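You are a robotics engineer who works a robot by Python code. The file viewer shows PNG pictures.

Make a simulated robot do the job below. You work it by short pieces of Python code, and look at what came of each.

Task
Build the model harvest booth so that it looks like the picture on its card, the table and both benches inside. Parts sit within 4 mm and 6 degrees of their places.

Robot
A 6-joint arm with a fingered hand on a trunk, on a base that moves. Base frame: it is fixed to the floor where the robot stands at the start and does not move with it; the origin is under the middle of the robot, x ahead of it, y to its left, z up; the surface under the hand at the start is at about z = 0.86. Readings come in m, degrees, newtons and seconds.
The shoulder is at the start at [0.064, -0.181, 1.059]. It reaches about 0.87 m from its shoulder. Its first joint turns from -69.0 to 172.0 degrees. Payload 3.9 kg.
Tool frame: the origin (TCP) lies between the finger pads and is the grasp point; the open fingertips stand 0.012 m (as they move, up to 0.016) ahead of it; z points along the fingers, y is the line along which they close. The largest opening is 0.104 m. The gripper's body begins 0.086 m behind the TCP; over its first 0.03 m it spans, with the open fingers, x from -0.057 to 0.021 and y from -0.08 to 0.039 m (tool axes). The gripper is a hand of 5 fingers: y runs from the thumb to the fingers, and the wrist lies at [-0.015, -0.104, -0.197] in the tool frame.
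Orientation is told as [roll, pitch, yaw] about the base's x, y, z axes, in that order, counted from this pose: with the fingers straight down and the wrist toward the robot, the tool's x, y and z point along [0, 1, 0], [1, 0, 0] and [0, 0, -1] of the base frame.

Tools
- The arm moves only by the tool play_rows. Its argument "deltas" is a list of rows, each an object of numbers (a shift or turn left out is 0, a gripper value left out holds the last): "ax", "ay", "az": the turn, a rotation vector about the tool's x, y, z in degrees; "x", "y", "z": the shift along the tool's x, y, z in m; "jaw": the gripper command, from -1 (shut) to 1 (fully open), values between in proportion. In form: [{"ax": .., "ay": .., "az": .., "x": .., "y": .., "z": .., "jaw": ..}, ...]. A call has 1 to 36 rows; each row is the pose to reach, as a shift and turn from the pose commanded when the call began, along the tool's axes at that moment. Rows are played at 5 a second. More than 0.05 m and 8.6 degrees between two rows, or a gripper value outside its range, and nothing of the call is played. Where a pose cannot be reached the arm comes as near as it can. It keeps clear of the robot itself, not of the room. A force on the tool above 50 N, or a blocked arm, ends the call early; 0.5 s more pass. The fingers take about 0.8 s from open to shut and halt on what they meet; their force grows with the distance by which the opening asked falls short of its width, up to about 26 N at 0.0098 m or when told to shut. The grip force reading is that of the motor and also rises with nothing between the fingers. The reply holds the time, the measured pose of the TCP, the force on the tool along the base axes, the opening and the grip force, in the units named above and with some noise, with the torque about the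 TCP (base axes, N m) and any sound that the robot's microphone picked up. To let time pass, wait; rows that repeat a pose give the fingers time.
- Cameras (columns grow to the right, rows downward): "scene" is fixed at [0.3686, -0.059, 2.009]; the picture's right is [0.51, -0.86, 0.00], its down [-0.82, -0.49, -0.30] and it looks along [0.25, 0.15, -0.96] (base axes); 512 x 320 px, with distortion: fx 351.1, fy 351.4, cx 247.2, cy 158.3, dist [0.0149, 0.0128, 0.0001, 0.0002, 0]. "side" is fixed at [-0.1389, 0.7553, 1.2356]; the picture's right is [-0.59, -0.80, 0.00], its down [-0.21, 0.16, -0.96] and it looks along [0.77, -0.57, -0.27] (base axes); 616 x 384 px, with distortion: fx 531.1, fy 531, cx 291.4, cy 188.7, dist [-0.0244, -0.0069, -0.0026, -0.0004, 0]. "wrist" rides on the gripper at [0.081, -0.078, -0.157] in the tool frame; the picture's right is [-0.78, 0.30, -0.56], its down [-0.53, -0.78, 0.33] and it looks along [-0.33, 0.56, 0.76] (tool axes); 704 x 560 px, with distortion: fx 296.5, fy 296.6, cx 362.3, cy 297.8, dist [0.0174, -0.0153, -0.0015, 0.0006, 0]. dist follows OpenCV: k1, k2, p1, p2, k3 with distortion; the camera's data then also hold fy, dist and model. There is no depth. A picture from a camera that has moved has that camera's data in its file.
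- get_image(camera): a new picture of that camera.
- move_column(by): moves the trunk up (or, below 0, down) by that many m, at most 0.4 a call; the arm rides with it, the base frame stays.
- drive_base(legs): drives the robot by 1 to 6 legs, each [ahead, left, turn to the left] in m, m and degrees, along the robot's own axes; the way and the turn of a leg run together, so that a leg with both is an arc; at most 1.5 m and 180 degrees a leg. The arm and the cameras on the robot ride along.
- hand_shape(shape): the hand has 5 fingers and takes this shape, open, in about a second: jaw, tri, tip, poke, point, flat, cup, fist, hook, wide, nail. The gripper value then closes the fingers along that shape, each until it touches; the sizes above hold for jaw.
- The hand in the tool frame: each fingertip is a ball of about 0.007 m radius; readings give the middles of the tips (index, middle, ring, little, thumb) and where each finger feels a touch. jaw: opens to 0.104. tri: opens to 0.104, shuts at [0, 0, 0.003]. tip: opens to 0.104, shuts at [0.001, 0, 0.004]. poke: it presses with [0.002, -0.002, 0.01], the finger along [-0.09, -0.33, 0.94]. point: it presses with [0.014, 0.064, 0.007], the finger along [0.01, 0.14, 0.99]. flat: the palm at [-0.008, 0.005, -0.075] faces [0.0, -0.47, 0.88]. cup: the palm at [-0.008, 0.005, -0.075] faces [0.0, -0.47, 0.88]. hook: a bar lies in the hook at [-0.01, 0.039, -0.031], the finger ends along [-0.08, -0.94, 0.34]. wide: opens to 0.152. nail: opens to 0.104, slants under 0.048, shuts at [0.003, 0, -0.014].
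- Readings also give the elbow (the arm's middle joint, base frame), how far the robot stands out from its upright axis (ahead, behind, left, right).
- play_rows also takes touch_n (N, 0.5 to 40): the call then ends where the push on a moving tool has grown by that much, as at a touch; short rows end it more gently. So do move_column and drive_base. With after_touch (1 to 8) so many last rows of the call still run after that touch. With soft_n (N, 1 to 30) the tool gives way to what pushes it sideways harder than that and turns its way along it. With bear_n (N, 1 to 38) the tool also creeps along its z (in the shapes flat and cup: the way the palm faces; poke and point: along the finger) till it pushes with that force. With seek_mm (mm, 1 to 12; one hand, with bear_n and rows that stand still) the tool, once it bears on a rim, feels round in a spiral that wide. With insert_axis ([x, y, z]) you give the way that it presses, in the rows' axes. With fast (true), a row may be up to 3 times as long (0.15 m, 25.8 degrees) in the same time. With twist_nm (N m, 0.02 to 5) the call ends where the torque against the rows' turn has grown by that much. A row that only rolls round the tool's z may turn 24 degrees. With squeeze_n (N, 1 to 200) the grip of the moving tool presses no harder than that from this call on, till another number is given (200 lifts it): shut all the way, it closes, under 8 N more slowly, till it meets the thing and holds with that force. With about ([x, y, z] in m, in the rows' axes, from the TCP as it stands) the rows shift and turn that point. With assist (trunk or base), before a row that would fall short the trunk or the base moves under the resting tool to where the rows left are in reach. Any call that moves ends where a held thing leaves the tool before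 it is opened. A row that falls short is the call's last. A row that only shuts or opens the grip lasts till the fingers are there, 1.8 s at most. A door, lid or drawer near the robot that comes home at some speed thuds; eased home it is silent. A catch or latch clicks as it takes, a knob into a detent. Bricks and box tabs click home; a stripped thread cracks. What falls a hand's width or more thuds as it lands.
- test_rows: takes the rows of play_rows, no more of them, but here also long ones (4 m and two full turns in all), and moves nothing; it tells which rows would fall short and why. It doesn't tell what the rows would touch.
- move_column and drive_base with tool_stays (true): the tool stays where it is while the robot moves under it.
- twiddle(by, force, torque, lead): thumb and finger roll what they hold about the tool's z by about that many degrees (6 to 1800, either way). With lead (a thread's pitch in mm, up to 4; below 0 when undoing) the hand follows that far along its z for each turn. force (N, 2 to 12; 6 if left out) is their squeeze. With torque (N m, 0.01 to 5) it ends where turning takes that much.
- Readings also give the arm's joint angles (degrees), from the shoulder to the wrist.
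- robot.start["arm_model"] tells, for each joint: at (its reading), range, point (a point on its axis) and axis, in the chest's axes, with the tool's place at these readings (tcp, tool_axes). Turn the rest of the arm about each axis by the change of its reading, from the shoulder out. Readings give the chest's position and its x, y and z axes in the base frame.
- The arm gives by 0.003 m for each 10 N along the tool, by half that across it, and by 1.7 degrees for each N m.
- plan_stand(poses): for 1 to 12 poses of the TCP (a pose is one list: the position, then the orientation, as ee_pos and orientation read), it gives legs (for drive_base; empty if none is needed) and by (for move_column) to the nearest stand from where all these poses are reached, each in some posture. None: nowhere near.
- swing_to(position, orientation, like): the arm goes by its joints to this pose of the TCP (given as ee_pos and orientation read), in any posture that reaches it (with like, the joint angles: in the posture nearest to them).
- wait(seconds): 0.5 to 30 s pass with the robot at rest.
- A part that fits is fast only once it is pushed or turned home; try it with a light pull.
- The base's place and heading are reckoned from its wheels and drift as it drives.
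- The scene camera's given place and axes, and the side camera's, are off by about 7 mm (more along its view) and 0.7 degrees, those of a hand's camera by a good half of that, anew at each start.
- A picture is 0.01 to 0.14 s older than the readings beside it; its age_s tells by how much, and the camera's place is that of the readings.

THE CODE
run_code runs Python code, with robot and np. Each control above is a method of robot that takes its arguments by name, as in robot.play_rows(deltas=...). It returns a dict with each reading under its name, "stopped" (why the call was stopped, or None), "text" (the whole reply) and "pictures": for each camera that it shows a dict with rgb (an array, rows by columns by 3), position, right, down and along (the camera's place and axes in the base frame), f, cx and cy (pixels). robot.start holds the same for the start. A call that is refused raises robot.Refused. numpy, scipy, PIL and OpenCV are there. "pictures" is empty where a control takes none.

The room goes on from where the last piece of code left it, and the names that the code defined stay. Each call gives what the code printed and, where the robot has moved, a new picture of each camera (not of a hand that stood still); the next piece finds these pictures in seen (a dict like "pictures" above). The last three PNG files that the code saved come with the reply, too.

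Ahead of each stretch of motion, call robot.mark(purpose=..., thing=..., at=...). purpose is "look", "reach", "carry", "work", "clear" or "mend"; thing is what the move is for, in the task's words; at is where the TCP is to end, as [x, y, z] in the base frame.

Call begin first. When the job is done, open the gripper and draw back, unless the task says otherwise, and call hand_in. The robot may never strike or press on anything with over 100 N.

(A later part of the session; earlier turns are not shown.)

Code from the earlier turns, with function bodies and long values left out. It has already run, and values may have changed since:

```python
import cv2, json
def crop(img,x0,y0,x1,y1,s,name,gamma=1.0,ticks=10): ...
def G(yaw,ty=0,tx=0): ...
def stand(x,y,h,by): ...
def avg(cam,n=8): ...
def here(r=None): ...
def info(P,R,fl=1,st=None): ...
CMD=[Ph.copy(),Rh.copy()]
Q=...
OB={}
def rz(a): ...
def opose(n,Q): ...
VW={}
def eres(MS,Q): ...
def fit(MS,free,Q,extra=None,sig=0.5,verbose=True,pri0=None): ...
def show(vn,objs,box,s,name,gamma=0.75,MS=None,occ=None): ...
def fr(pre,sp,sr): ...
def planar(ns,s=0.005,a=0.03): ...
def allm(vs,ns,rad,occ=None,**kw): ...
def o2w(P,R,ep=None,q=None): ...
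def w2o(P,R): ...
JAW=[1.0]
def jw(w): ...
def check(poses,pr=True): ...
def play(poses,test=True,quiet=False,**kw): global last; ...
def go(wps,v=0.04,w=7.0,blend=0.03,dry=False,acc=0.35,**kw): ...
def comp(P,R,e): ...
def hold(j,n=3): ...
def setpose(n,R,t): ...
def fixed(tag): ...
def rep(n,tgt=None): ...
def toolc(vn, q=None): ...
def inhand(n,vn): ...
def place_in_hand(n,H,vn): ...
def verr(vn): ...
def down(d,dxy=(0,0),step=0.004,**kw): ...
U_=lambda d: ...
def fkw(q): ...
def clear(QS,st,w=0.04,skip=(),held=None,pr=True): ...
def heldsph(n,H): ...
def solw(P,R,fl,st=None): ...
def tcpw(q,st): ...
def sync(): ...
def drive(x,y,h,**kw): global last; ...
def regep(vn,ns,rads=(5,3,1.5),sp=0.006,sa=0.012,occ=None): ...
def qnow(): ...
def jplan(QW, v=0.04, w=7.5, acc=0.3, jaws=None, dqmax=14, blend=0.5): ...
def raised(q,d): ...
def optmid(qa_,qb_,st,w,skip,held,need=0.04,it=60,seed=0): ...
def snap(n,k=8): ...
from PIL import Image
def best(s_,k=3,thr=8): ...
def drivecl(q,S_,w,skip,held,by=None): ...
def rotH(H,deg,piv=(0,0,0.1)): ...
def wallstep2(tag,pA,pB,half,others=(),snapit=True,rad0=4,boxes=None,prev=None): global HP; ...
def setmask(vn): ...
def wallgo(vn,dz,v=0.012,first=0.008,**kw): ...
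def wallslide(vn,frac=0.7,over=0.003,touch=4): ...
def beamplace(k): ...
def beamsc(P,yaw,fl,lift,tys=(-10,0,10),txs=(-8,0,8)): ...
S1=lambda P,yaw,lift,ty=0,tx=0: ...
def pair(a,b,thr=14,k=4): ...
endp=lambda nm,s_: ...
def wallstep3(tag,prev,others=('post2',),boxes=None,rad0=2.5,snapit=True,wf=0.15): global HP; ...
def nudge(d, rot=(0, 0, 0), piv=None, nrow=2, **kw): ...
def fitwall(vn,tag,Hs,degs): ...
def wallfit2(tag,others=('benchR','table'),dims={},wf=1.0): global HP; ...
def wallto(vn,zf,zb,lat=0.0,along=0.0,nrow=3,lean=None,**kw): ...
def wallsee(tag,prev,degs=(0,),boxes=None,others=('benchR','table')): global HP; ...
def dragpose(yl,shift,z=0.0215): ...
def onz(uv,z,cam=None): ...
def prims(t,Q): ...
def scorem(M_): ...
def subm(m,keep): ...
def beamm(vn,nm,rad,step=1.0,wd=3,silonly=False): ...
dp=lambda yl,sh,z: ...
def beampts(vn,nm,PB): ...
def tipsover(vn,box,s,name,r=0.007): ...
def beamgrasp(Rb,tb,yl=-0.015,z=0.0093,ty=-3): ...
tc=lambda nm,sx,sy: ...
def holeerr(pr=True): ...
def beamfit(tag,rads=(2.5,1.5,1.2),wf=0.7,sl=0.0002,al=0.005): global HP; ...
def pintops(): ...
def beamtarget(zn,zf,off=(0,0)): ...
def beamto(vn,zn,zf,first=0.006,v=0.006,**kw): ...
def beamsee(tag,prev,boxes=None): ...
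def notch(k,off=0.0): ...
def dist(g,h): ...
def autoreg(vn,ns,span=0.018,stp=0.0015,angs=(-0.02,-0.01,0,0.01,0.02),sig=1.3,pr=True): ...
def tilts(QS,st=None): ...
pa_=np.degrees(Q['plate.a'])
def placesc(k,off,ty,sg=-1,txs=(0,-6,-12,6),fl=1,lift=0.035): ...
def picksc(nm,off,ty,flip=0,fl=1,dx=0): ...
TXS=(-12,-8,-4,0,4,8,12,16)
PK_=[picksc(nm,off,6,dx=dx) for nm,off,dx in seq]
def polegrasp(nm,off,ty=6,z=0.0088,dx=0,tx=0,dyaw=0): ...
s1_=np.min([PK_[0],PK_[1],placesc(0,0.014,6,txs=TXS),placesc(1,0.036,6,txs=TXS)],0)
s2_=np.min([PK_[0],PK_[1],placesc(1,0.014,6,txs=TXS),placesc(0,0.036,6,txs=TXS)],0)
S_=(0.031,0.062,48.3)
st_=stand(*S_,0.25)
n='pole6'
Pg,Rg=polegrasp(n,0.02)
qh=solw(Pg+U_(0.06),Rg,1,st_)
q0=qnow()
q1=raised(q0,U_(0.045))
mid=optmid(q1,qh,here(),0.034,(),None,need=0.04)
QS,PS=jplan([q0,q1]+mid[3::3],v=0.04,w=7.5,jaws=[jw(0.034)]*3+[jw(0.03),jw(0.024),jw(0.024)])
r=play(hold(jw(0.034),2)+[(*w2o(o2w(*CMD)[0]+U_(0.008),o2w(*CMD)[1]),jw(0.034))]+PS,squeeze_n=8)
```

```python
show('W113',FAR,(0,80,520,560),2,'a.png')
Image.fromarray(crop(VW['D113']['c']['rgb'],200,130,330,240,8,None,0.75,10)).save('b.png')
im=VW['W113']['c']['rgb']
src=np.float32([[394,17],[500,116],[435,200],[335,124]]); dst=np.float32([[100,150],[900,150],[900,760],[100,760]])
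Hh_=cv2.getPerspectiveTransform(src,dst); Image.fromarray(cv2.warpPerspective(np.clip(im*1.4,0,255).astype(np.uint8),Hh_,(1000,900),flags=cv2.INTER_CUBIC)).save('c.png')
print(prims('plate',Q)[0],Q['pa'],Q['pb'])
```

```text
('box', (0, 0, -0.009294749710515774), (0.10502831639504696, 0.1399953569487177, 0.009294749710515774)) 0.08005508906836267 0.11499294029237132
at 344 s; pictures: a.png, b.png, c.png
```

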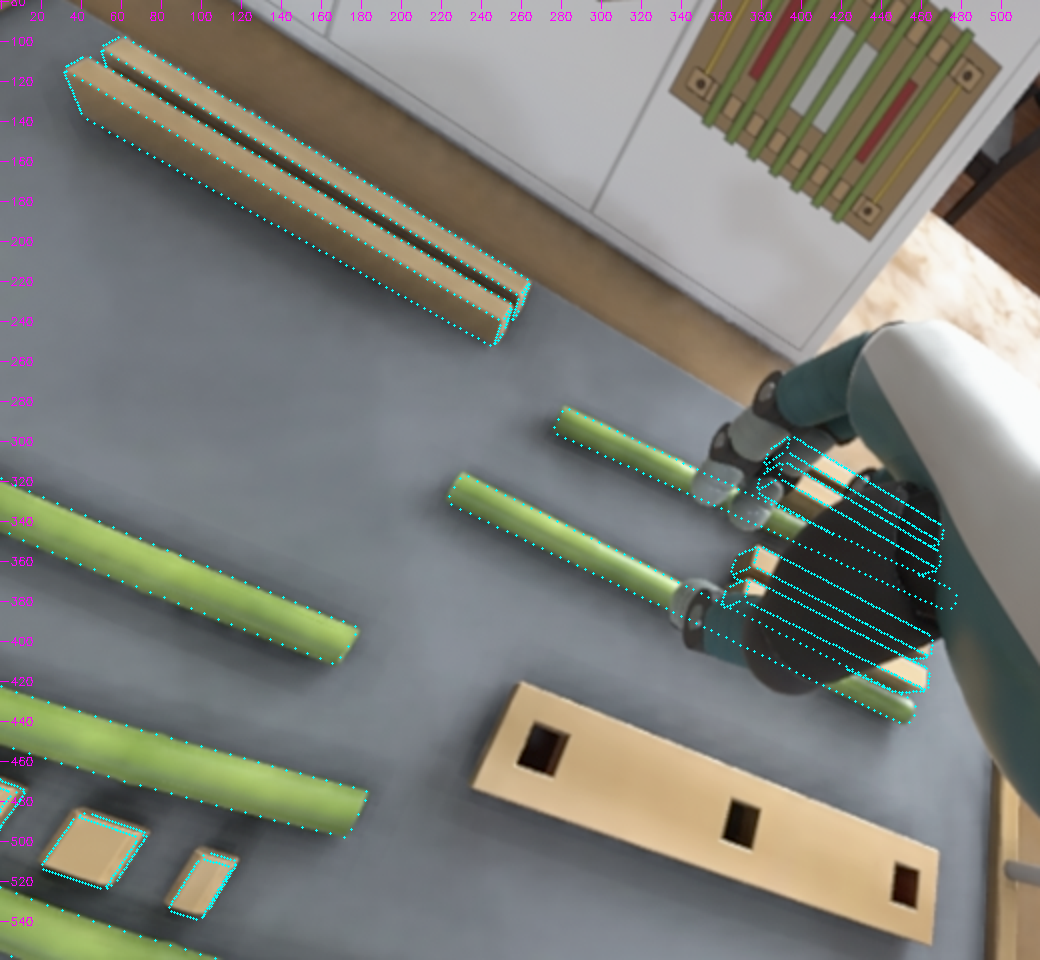

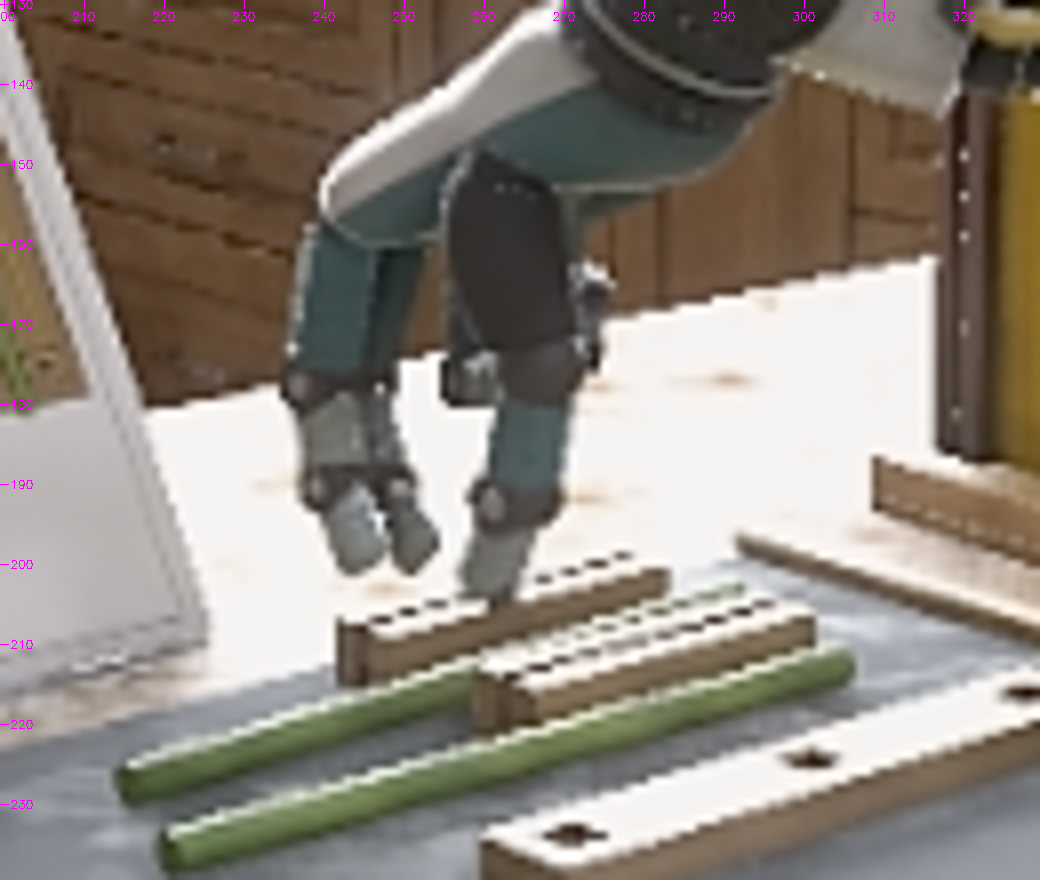

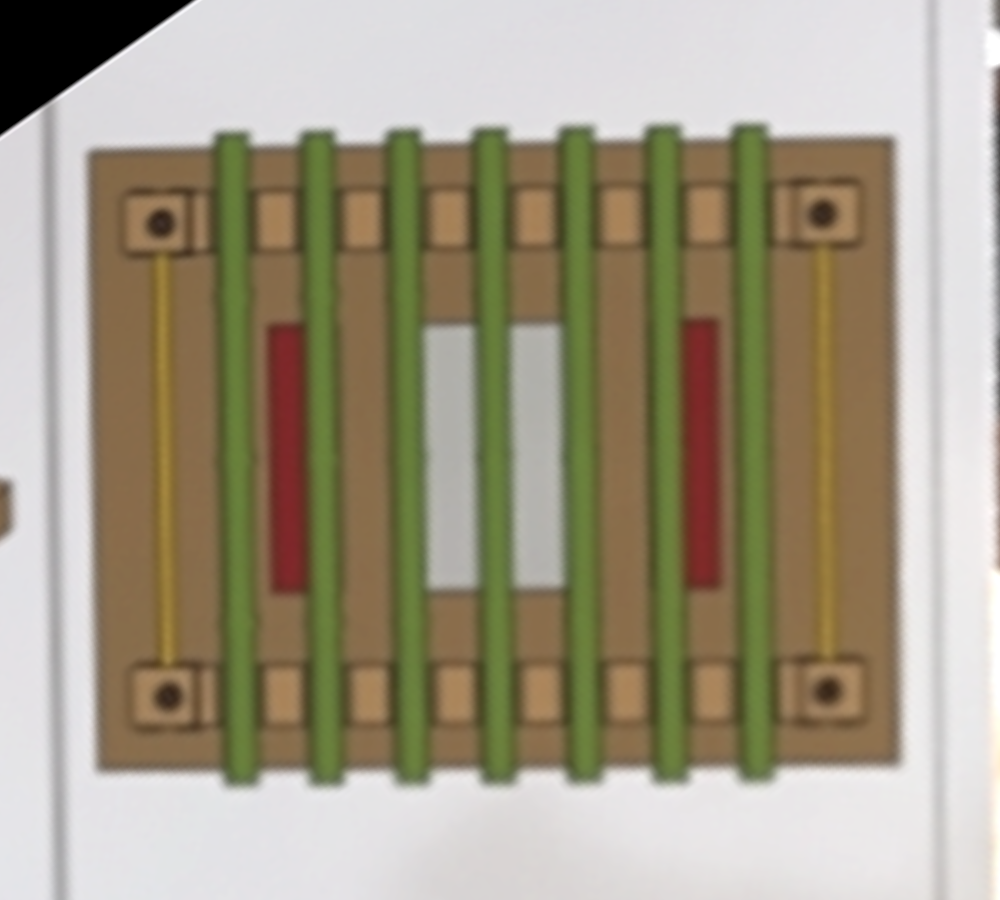

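```python
for rad in (1.5,1.2): fit(allm(['W113'],[n],rad,step=1.5),planar([n],0.002,0.02),Q,verbose=False)
rep(n)
Pg,Rg=polegrasp(n,0.02,z=0.0084); Pc,Rc=comp(Pg,Rg,verr('W113')); print(o2w(*CMD)[0],Pc)
robot.mark(purpose="reach",thing="first roof pole",at=[float(x) for x in w2o(Pc,Rc)[0]])
r=go([(Pc+U_(0.03),Rc),(Pc+U_(0.012),Rc)],v=0.02)
r=down(0.012,step=0.003,touch_n=2)
snap('W114'); fixed('114'); setmask('W114')
def regv(vn,prev,ns,rads=(3,2,1.5)):
    for i in range(6): Q['%s:%d'%(vn,i)]=Q['%s:%d'%(prev,i)]
    for rad in rads:
        M_=allm([vn],ns,rad,step=2,silonly=rad>2); fit(M_,fr(vn+':',0.002,0.003),Q,verbose=False)
    print(vn,'reg',np.round([Q['%s:%d'%(vn,i)] for i in range(6)],4),sum(len(m['U']) for m in M_),np.median(np.abs(np.concatenate(eres(M_,Q)))).round(2))
def tipsrel(vn,nm):
    R_,t_=opose(nm,Q); P,R=toolc(vn); yw=np.arctan2(-R_[0,1],R_[1,1]); X=(np.array(VW[vn]['tips'])@R.T+P-[t_[0],t_[1],Q['zt']])@rz(yw); print((X[[0,1,4]]*1000).round(1).tolist()); return X
regv('W114','W113',FAR); tipsrel('W114',n)
show('W114',FAR,(150,220,520,480),3,'a.png')
Image.fromarray(crop(VW['D114']['c']['rgb'],200,150,330,250,8,None,0.75,10)).save('b.png')
```

```text
pole6 [0.7111 0.1887 0.8736] [0.   0.   5.25]
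[0.7082 0.2144 0.9351] [0.7068 0.2069 0.8811]
rows 5 margin 27 slack 0.102 elbow z 1.044 max dq 2 err 0.0000 end q [ 22.  18.   0.  77.  -4. -68.  44.]
{'stopped': None, 'clock': 345.7, 'ee_pos': [0.7091, 0.1919, 0.8936], 'orientation': [6.1, -0.1, 3.9], 'ft_force': [-0.9, 0.0, -0.4], 'torque': [0.03, 0.01, -0.02], 'gripper_width': 0.0242, 'grasp_force': 0.0}
fingertips: [[0.0084, 0.0183, 0.0037], [-0.0084, 0.0189, 0.004], [-0.0246, -0.0069, -0.0559], [-0.0362, -0.008, -0.0617], [0.0003, -0.021, 0.0033]]
joints allow a turn about the tool's z of: [80.0, -100.0]
{'stopped': None, 'clock': 346.9, 'ee_pos': [0.7114, 0.1915, 0.8816], 'orientation': [6.3, -0.3, 3.8], 'ft_force': [-1.3, 0.2, -0.2], 'torque': [0.01, 0.0, -0.02], 'gripper_width': 0.0242, 'grasp_force': 0.1}
fingertips: [[0.0084, 0.0183, 0.0037], [-0.0084, 0.0189, 0.004], [-0.0246, -0.0069, -0.0559], [-0.0362, -0.008, -0.0617], [0.0003, -0.021, 0.0033]]
joints allow a turn about the tool's z of: [70.0, -100.0]
W114 reg [ 0.0007 -0.0003 -0.0001  0.0036  0.0013  0.0016] 575 0.28
[[18.1, 29.1, 10.2], [18.7, 12.5, 8.0], [-21.2, 21.1, 9.6]]
at 347 s; pictures: scene, wrist, side, a.png, b.png
```

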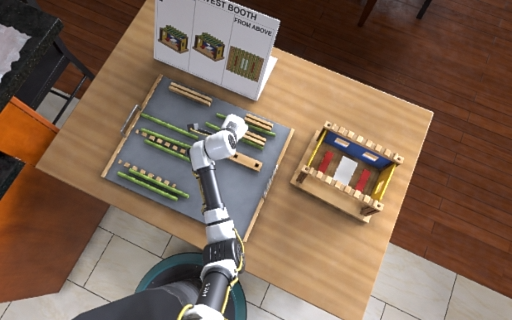

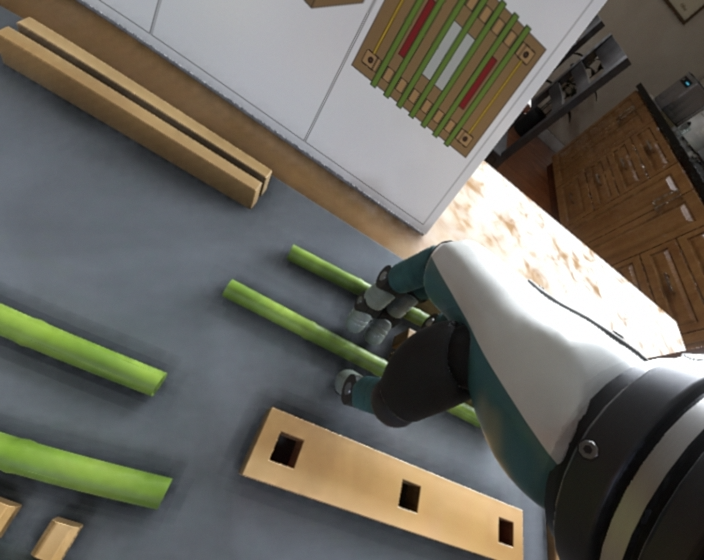

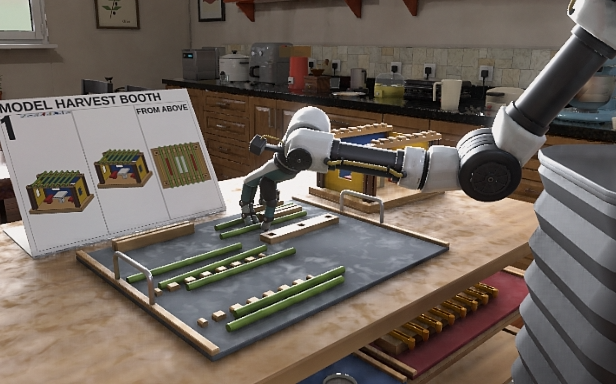

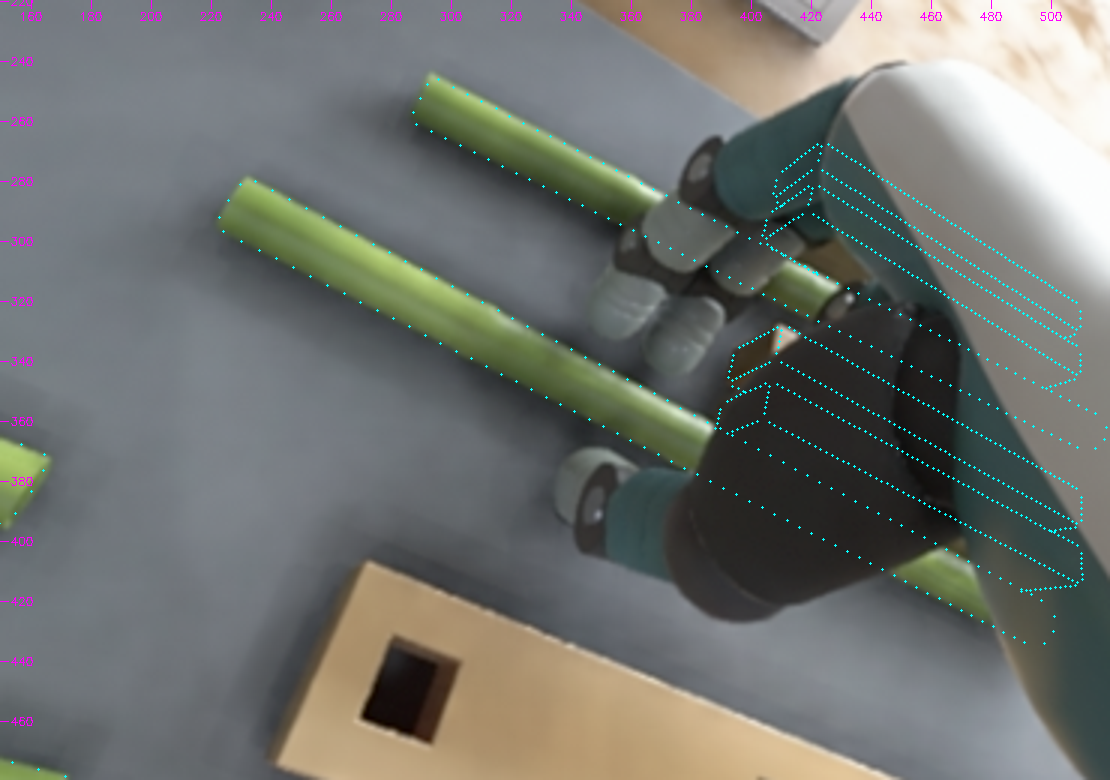

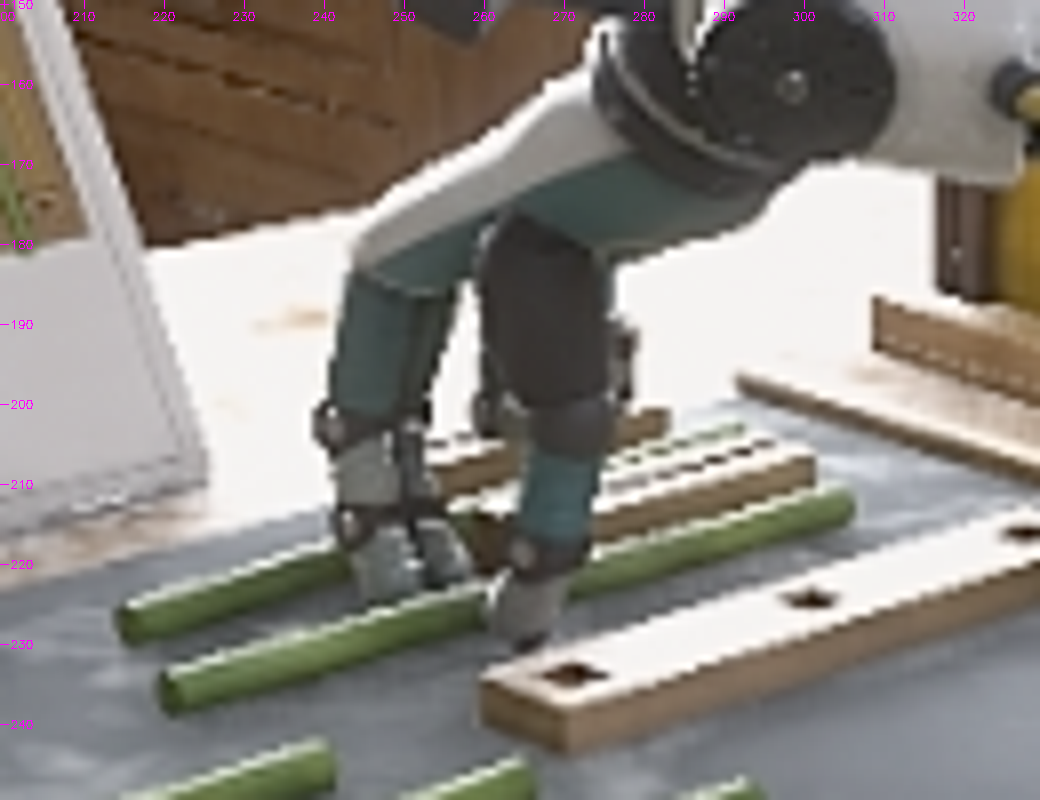

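```python
p0,R_=o2w(*CMD); p1=p0-U_(0.0011)+[0.0008,0,0]
r=play([(*w2o(p1,R_),None),(*w2o(p1,R_),-1),(*w2o(p1,R_),-1)],squeeze_n=7)
snap('W115'); fixed('115'); setmask('W115')
regv('W115','W114',[x for x in FAR if x!=n])
for rad in (5,3,1.5): fit(allm(['W115'],[n],rad,step=1.5),planar([n],0.003,0.03),Q,verbose=False)
rep(n); tipsrel('W115',n)
show('W115',FAR,(190,240,520,460),4,'a.png')
Image.fromarray(crop(VW['D115']['c']['rgb'],200,150,330,250,8,None,0.75,10)).save('b.png')
```

```text
{'stopped': None, 'clock': 348.7, 'ee_pos': [0.711, 0.1912, 0.8809], 'orientation': [6.3, -0.3, 3.8], 'ft_force': [-0.7, -0.5, 0.9], 'torque': [0.0, 0.0, -0.01], 'gripper_width': 0.0077, 'grasp_force': 7.2}
mean force: [-0.63, -0.07, 1.49]
fingertips: [[0.0091, 0.0094, 0.0039], [-0.0084, 0.01, 0.0037], [-0.0248, -0.0068, -0.0626], [-0.036, -0.0071, -0.068], [-0.0004, -0.0109, 0.003]]
touch: [[0.0076, 0.005, 0.0062], [-0.0087, 0.0049, 0.0051], -, -, [0.0001, -0.0055, 0.0053]]
joints allow a turn about the tool's z of: [70.0, -100.0]
W115 reg [ 0.0015 -0.0007  0.0005  0.0019  0.0045  0.003 ] 498 0.28
pole6 [0.7108 0.1886 0.8736] [0.  0.  5.7]
[[10.2, 29.6, 9.3], [10.6, 12.2, 7.6], [-10.2, 20.3, 9.2]]
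at 349 s; pictures: scene, wrist, side, a.png, b.png
```

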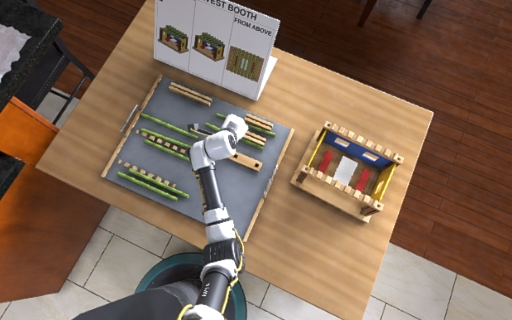

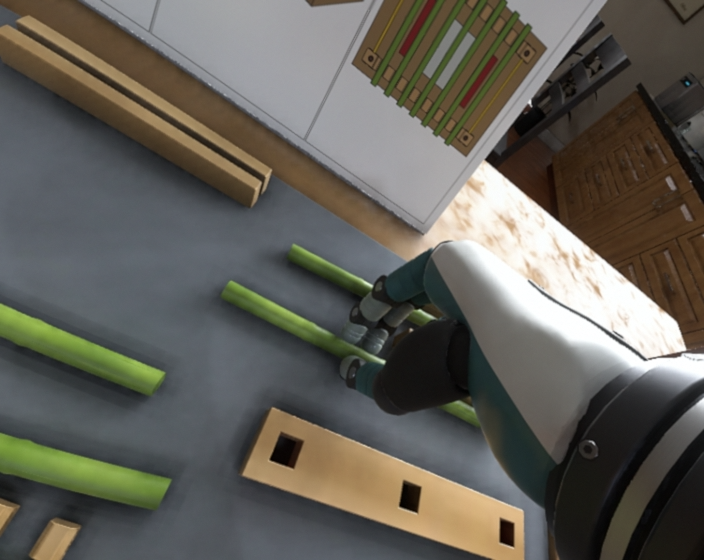

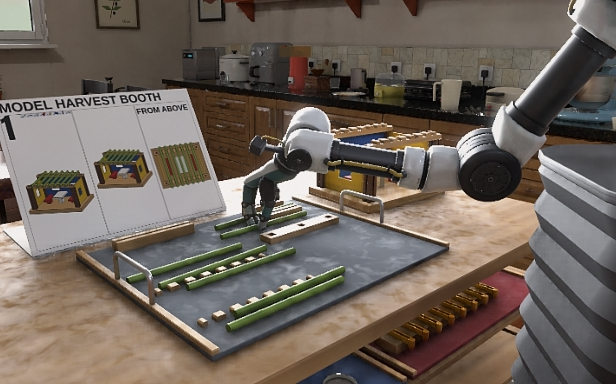

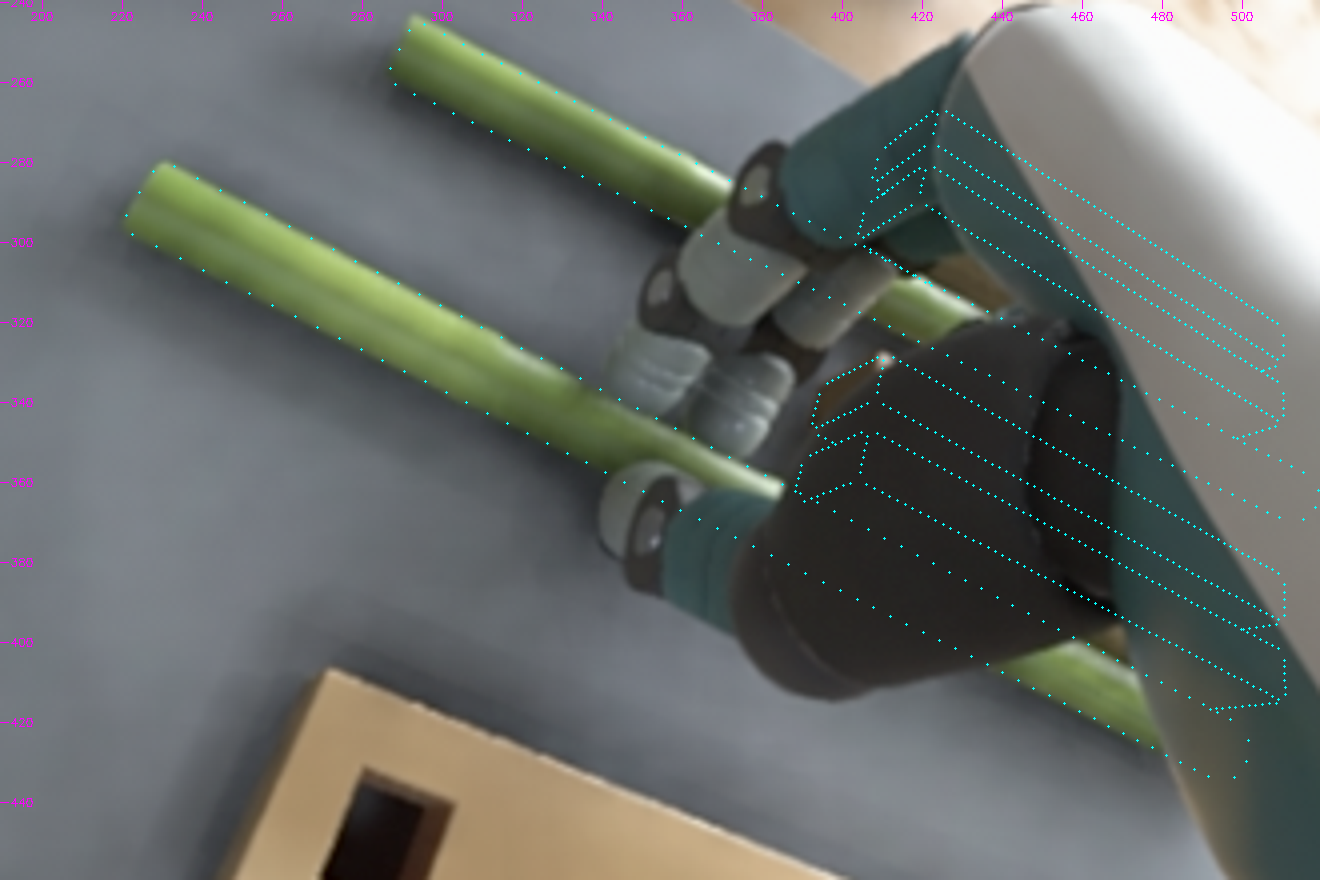

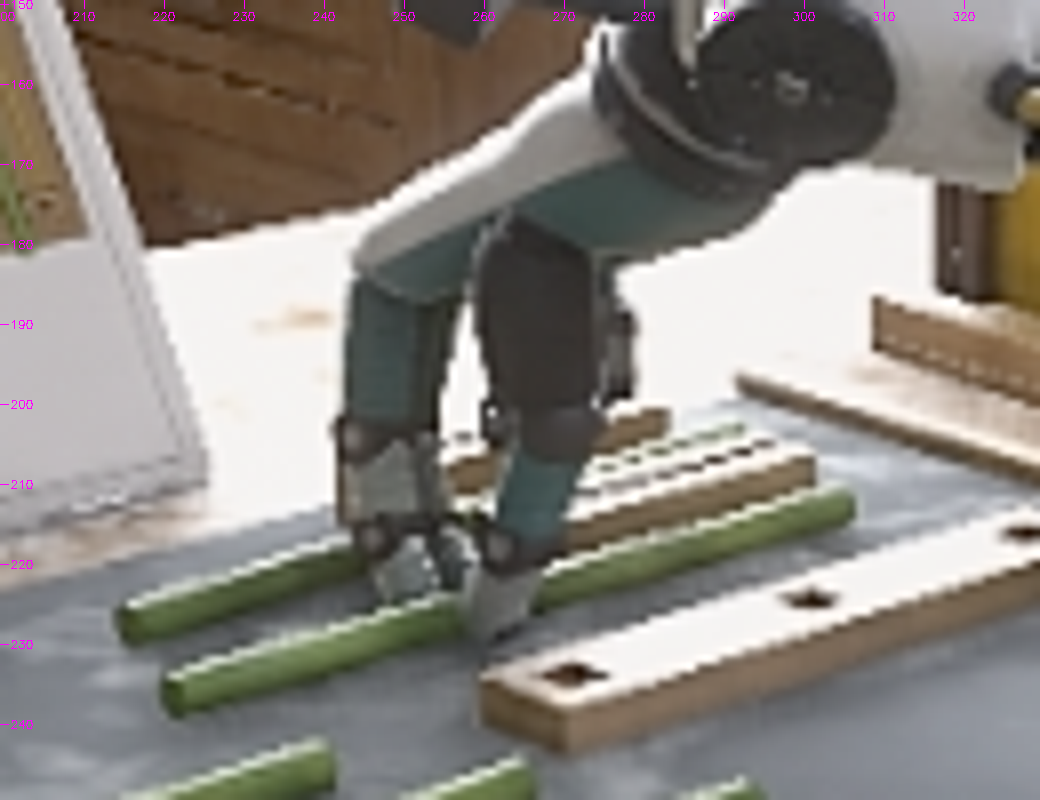

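```python
HP=inhand(n,'W115'); HB0=HP; HS=heldsph(n,HP); print(HP[0].round(3),HP[1]*1000)
robot.mark(purpose="carry",thing="first roof pole",at=[float(x) for x in w2o(notch(0,0.02)+U_(0.006),R_)[0]])
p0,R_=o2w(*CMD)
r=go([(p0+U_(0.045),R_)],v=0.014)
snap('W116'); fixed('116'); setmask('W116')
regv('W116','W115',[x for x in FAR if x!=n]); place_in_hand(n,HP,'W116'); rep(n)
show('W116',FAR,(190,240,520,460),4,'a.png')
show('D116',[n],(200,140,330,240),8,'b.png')
```

```text
[[ 0.009  0.994  0.11 ]
 [ 1.    -0.009 -0.002]
 [-0.001  0.11  -0.994]] [-20.8152  -0.5036   4.1813]
rows 6 margin 27 slack 0.096 elbow z 1.044 max dq 2 err 0.0000 end q [ 24.  19.   0.  81.  -2. -73.  43.]
{'stopped': 'stopped in row 6: the held thing left the tool; the commanded pose is now the measured one', 'clock': 350.4, 'ee_pos': [0.7115, 0.193, 0.917], 'orientation': [6.1, -0.1, 3.9], 'ft_force': [-0.5, 0.0, -0.8], 'torque': [0.03, 0.02, -0.01], 'gripper_width': 0.0, 'grasp_force': 2.9}
fingertips: [[0.0094, 0.0054, 0.0049], [-0.0093, 0.0062, 0.0035], [-0.0252, -0.0071, -0.0549], [-0.036, -0.0092, -0.0614], [0.0004, -0.0073, 0.0026]]
joints allow a turn about the tool's z of: [80.0, -100.0]
stopped in row 6: the held thing left the tool; the commanded pose is now the measured one
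W116 reg [ 0.0048 -0.0013  0.0021  0.0033  0.0174  0.0007] 627 0.44
pole6 [0.7115 0.1889 0.9102] [0.1  0.72 5.76]
at 350 s; pictures: scene, wrist, side, a.png, b.png
```

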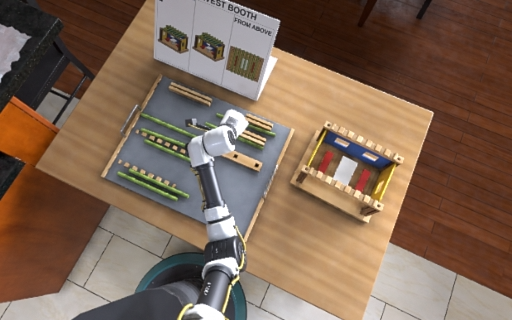

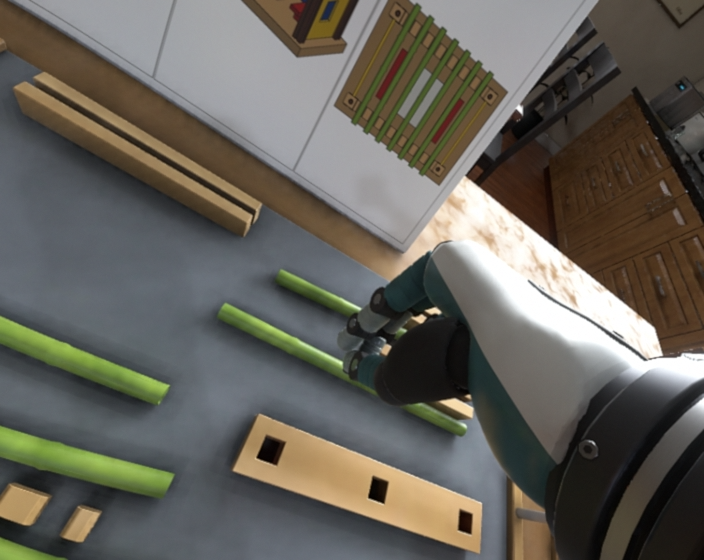

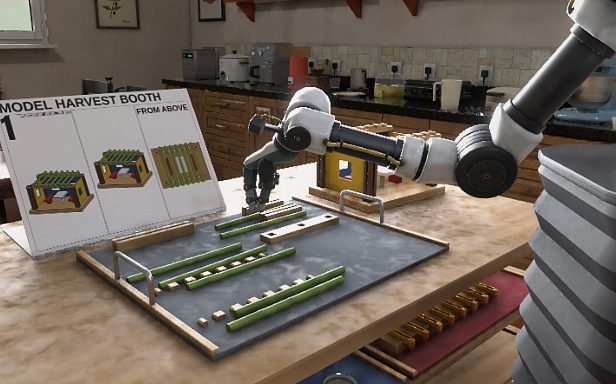

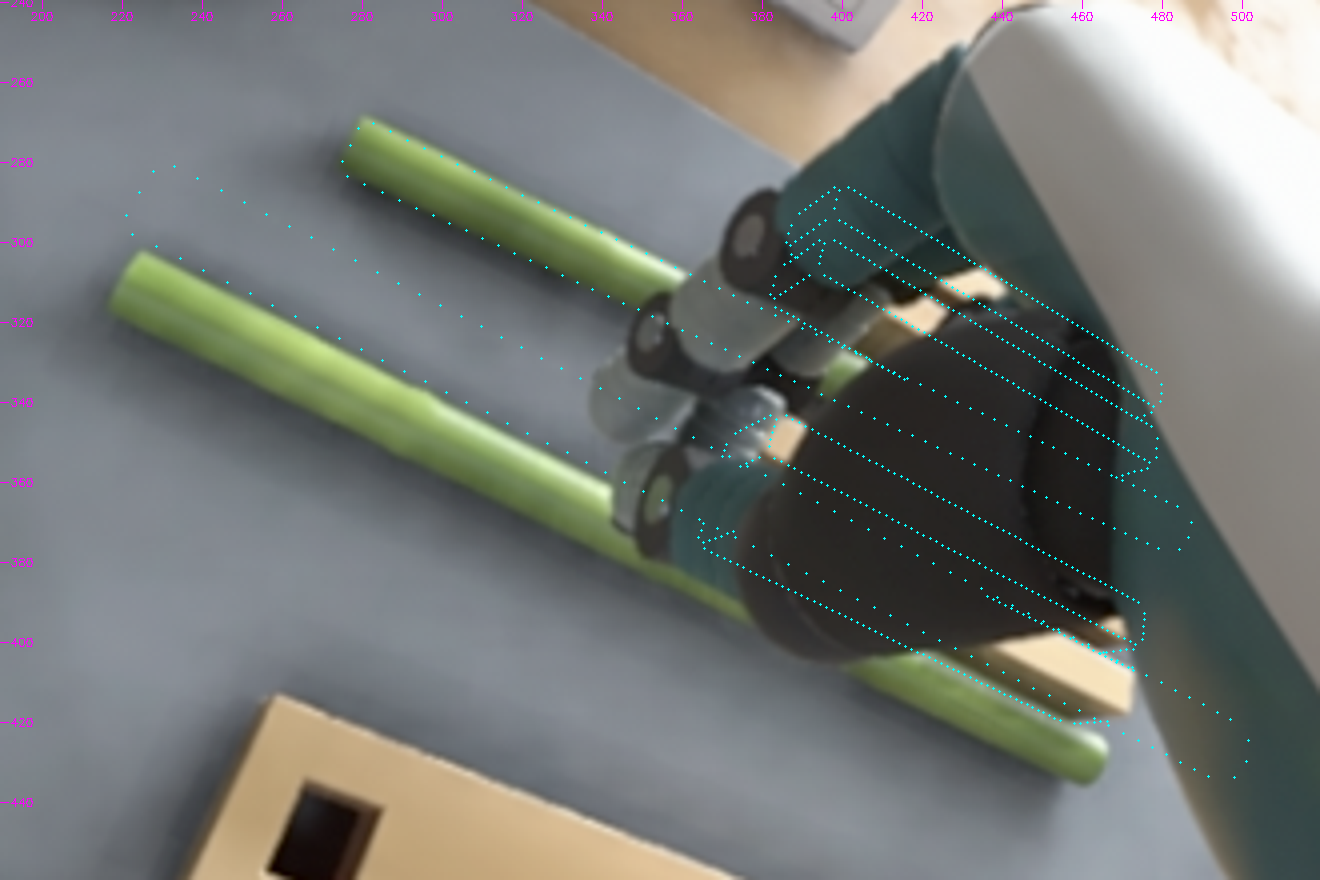

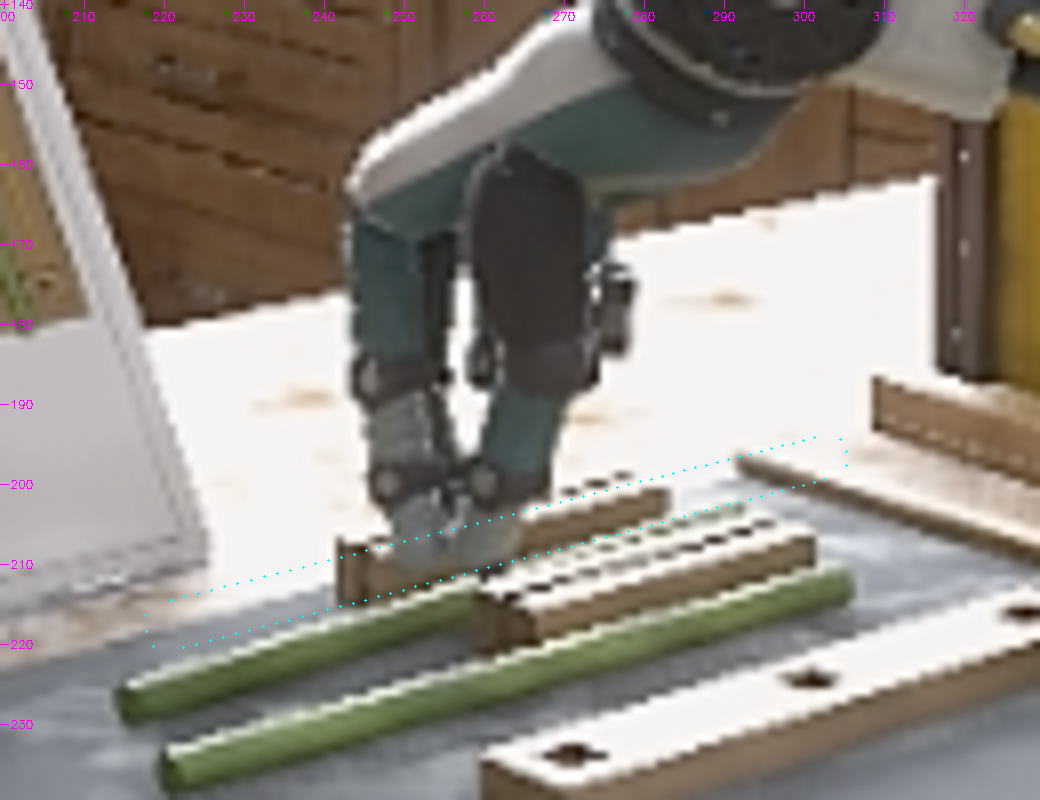

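```python
robot.mark(purpose="mend",thing="first roof pole",at=[float(x) for x in CMD[0]])
r=robot.hand_shape(shape="nail"); last=r; print(r['text']); JAW[0]=1; sync()
c=avg('side',5); Image.fromarray(crop(c['rgb'],200,130,330,240,8,None,0.75,10)).save('b.png')
for w_ in (0.048,0.03,0.0215,0.012):
    t=robot.test_rows(deltas=[dict(jaw=jw(w_))]); print(w_,t['text'])
```

```text
clock: 351.3
ee_pos: [0.7114, 0.1929, 0.917]
orientation: [6.1, -0.2, 3.9]
ft_force: [0.4, 0.7, 0.7]
torque: [0.01, 0.05, 0.0]
gripper_width: 0.0934
grasp_force: 0.0
shape: nail
fingertips: [[0.0003, 0.0521, 0.0041], [-0.009, -0.0038, -0.0462], [-0.0252, -0.0071, -0.0549], [-0.036, -0.0092, -0.0614], [0.0001, -0.0571, 0.0021]]
joint angles: [23.1, 18.6, 0.0, 80.6, -2.9, -72.2, 43.8]
elbow: [0.3487, -0.011, 1.0456]
trunk travel left (down, up): [-0.426, 0.031]
robot x, y, heading: [0.0295, 0.0594, 47.9]
stands out: [0.604, 0.299, 0.284, 0.487]
chest position: [0.013, 0.0378, 1.323]
chest axes: [[0.6686, 0.7436, -0.0043], [-0.7436, 0.6686, 0.0029], [0.005, 0.0012, 1.0]]
0.048 every row is in reach
fingertips at the last pose, as now bent (base frame): [[0.768, 0.196, 0.914], [0.708, 0.178, 0.962], [0.706, 0.161, 0.968], [0.705, 0.149, 0.974], [0.651, 0.188, 0.915]]
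0.03 every row is in reach
fingertips at the last pose, as now bent (base frame): [[0.768, 0.196, 0.914], [0.708, 0.178, 0.962], [0.706, 0.161, 0.968], [0.705, 0.149, 0.974], [0.651, 0.188, 0.915]]
0.0215 every row is in reach
fingertips at the last pose, as now bent (base frame): [[0.768, 0.196, 0.914], [0.708, 0.178, 0.962], [0.706, 0.161, 0.968], [0.705, 0.149, 0.974], [0.651, 0.188, 0.915]]
0.012 every row is in reach
fingertips at the last pose, as now bent (base frame): [[0.768, 0.196, 0.914], [0.708, 0.178, 0.962], [0.706, 0.161, 0.968], [0.705, 0.149, 0.974], [0.651, 0.188, 0.915]]
at 355 s; pictures: scene, wrist, side, b.png
```

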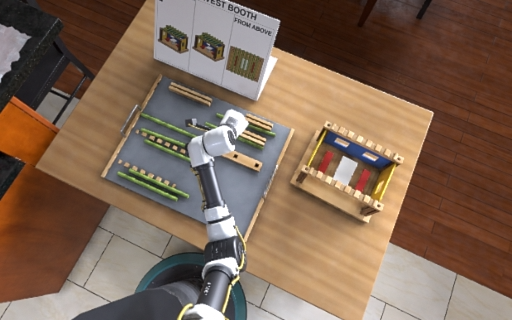

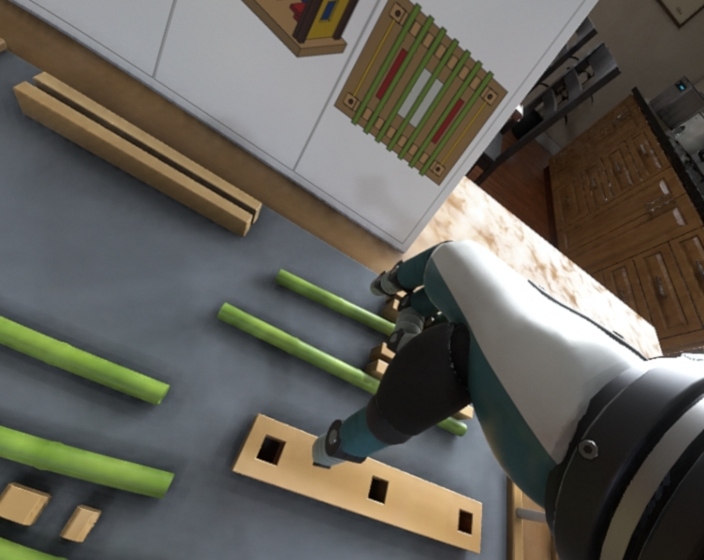

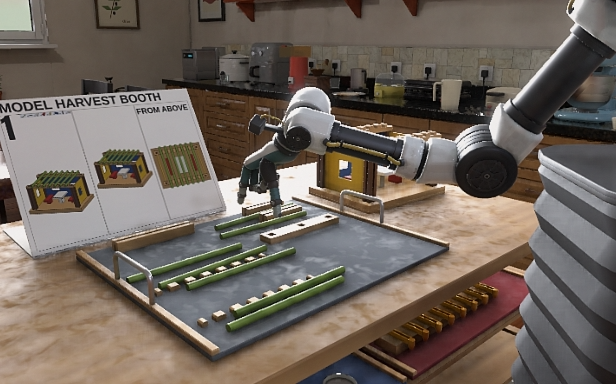

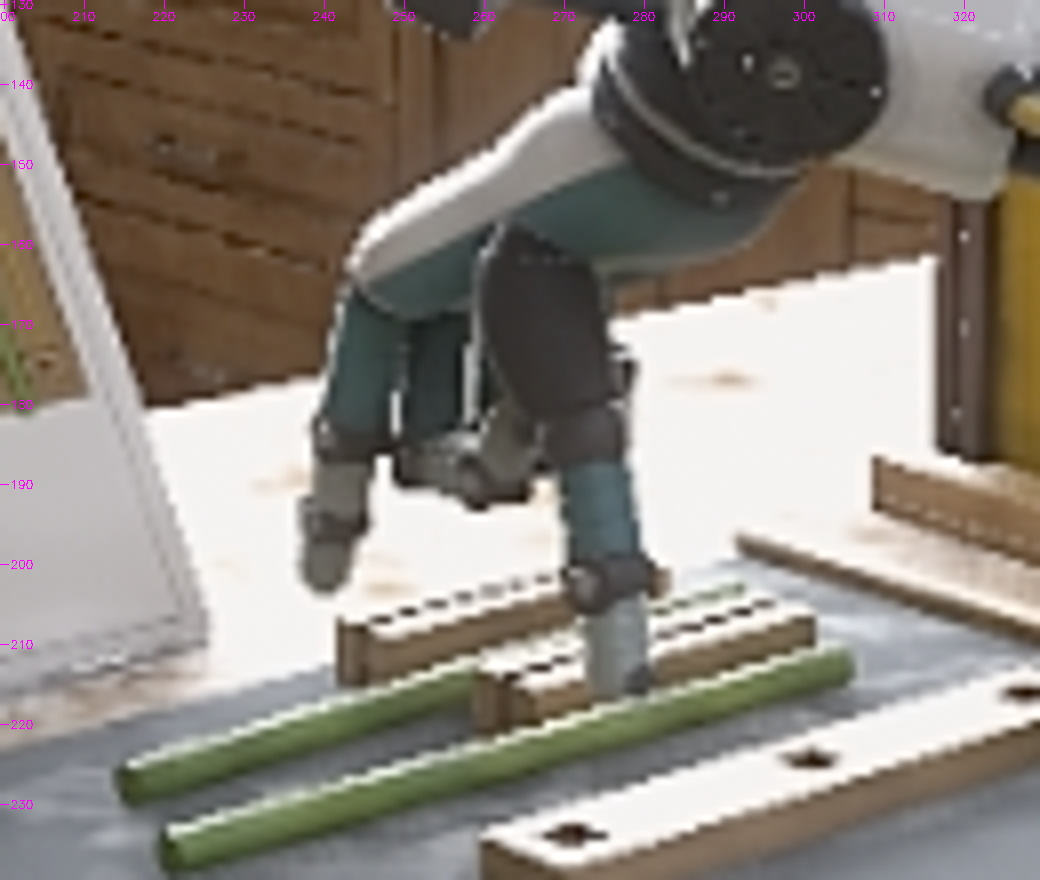

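```python
for i in range(6): Q['W116:%d'%i]=0
setpose(n,rz(np.radians(5.7)),np.array([0.7108,0.1886,0.8736]))
for rad in (4,3,2,1.5):
    M_=allm(['W116'],[x for x in FAR if x!=n],rad,step=2,silonly=rad>2); fit(M_,fr('W116:',0.001,0.002),Q,verbose=False)
print(np.round([Q['W116:%d'%i] for i in range(6)],4),np.median(np.abs(np.concatenate(eres(M_,Q)))))
for rad in (4,3,1.5): fit(allm(['W116'],[n],rad,step=1.5),planar([n],0.003,0.03),Q,verbose=False)
rep(n); e=verr('W116'); print(e[0]*1000)
Pg,Rg=polegrasp(n,0.003,ty=2,z=0.043); Pc,Rc=comp(Pg,Rg,e); print(o2w(*CMD)[0],Pc)
r=go([(Pc,Rc,jw(0.022))],v=0.006)
r=play(hold(jw(0.022),1)) if abs(r['gripper_width']-0.022)>0.008 else r
snap('W117'); fixed('117'); setmask('W117')
Image.fromarray(crop(VW['D117']['c']['rgb'],220,140,310,230,12,None,0.75,10)).save('b.png')
Image.fromarray(crop(VW['W117']['c']['rgb'],290,230,500,440,5,None,0.7,10)).save('a.png')
```

```text
[ 0.0023 -0.0008  0.0014  0.0014  0.0075 -0.0007] 0.35188848288417274
pole6 [0.711  0.1887 0.8736] [0.  0.  5.4]
[ 1.7446  1.5502 -0.3407]
[0.7075 0.2075 0.9172] [0.709  0.19   0.9148]
rows 5 margin 28 slack 0.112 elbow z 1.047 max dq 1 err 0.0000 end q [ 23.  19.   0.  80.  -5. -73.  42.]
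{'stopped': None, 'clock': 358.1, 'ee_pos': [0.7127, 0.174, 0.9138], 'orientation': [2.4, -0.6, 3.9], 'ft_force': [-0.1, 0.4, -0.4], 'torque': [0.02, 0.02, 0.0], 'gripper_width': 0.0308, 'grasp_force': 0.0}
fingertips: [[0.0027, 0.0195, -0.0139], [-0.0092, -0.0035, -0.0472], [-0.0252, -0.0071, -0.0549], [-0.036, -0.0092, -0.0614], [0.0022, -0.0246, -0.0148]]
joints allow a turn about the tool's z of: [80.0, -110.0]
{'stopped': None, 'clock': 359.0, 'ee_pos': [0.7126, 0.1742, 0.9138], 'orientation': [2.4, -0.6, 3.9], 'ft_force': [0.2, 0.0, -0.1], 'torque': [0.03, 0.02, -0.02], 'gripper_width': 0.022, 'grasp_force': 0.1}
mean force: [-0.39, 0.04, 0.23]
fingertips: [[0.0023, 0.0179, -0.0147], [-0.009, -0.0039, -0.047], [-0.0245, -0.0068, -0.0558], [-0.0363, -0.0074, -0.0635], [0.0009, -0.0188, -0.0155]]
joints allow a turn about the tool's z of: [80.0, -110.0]
at 359 s; pictures: scene, wrist, side, b.png, a.png
```

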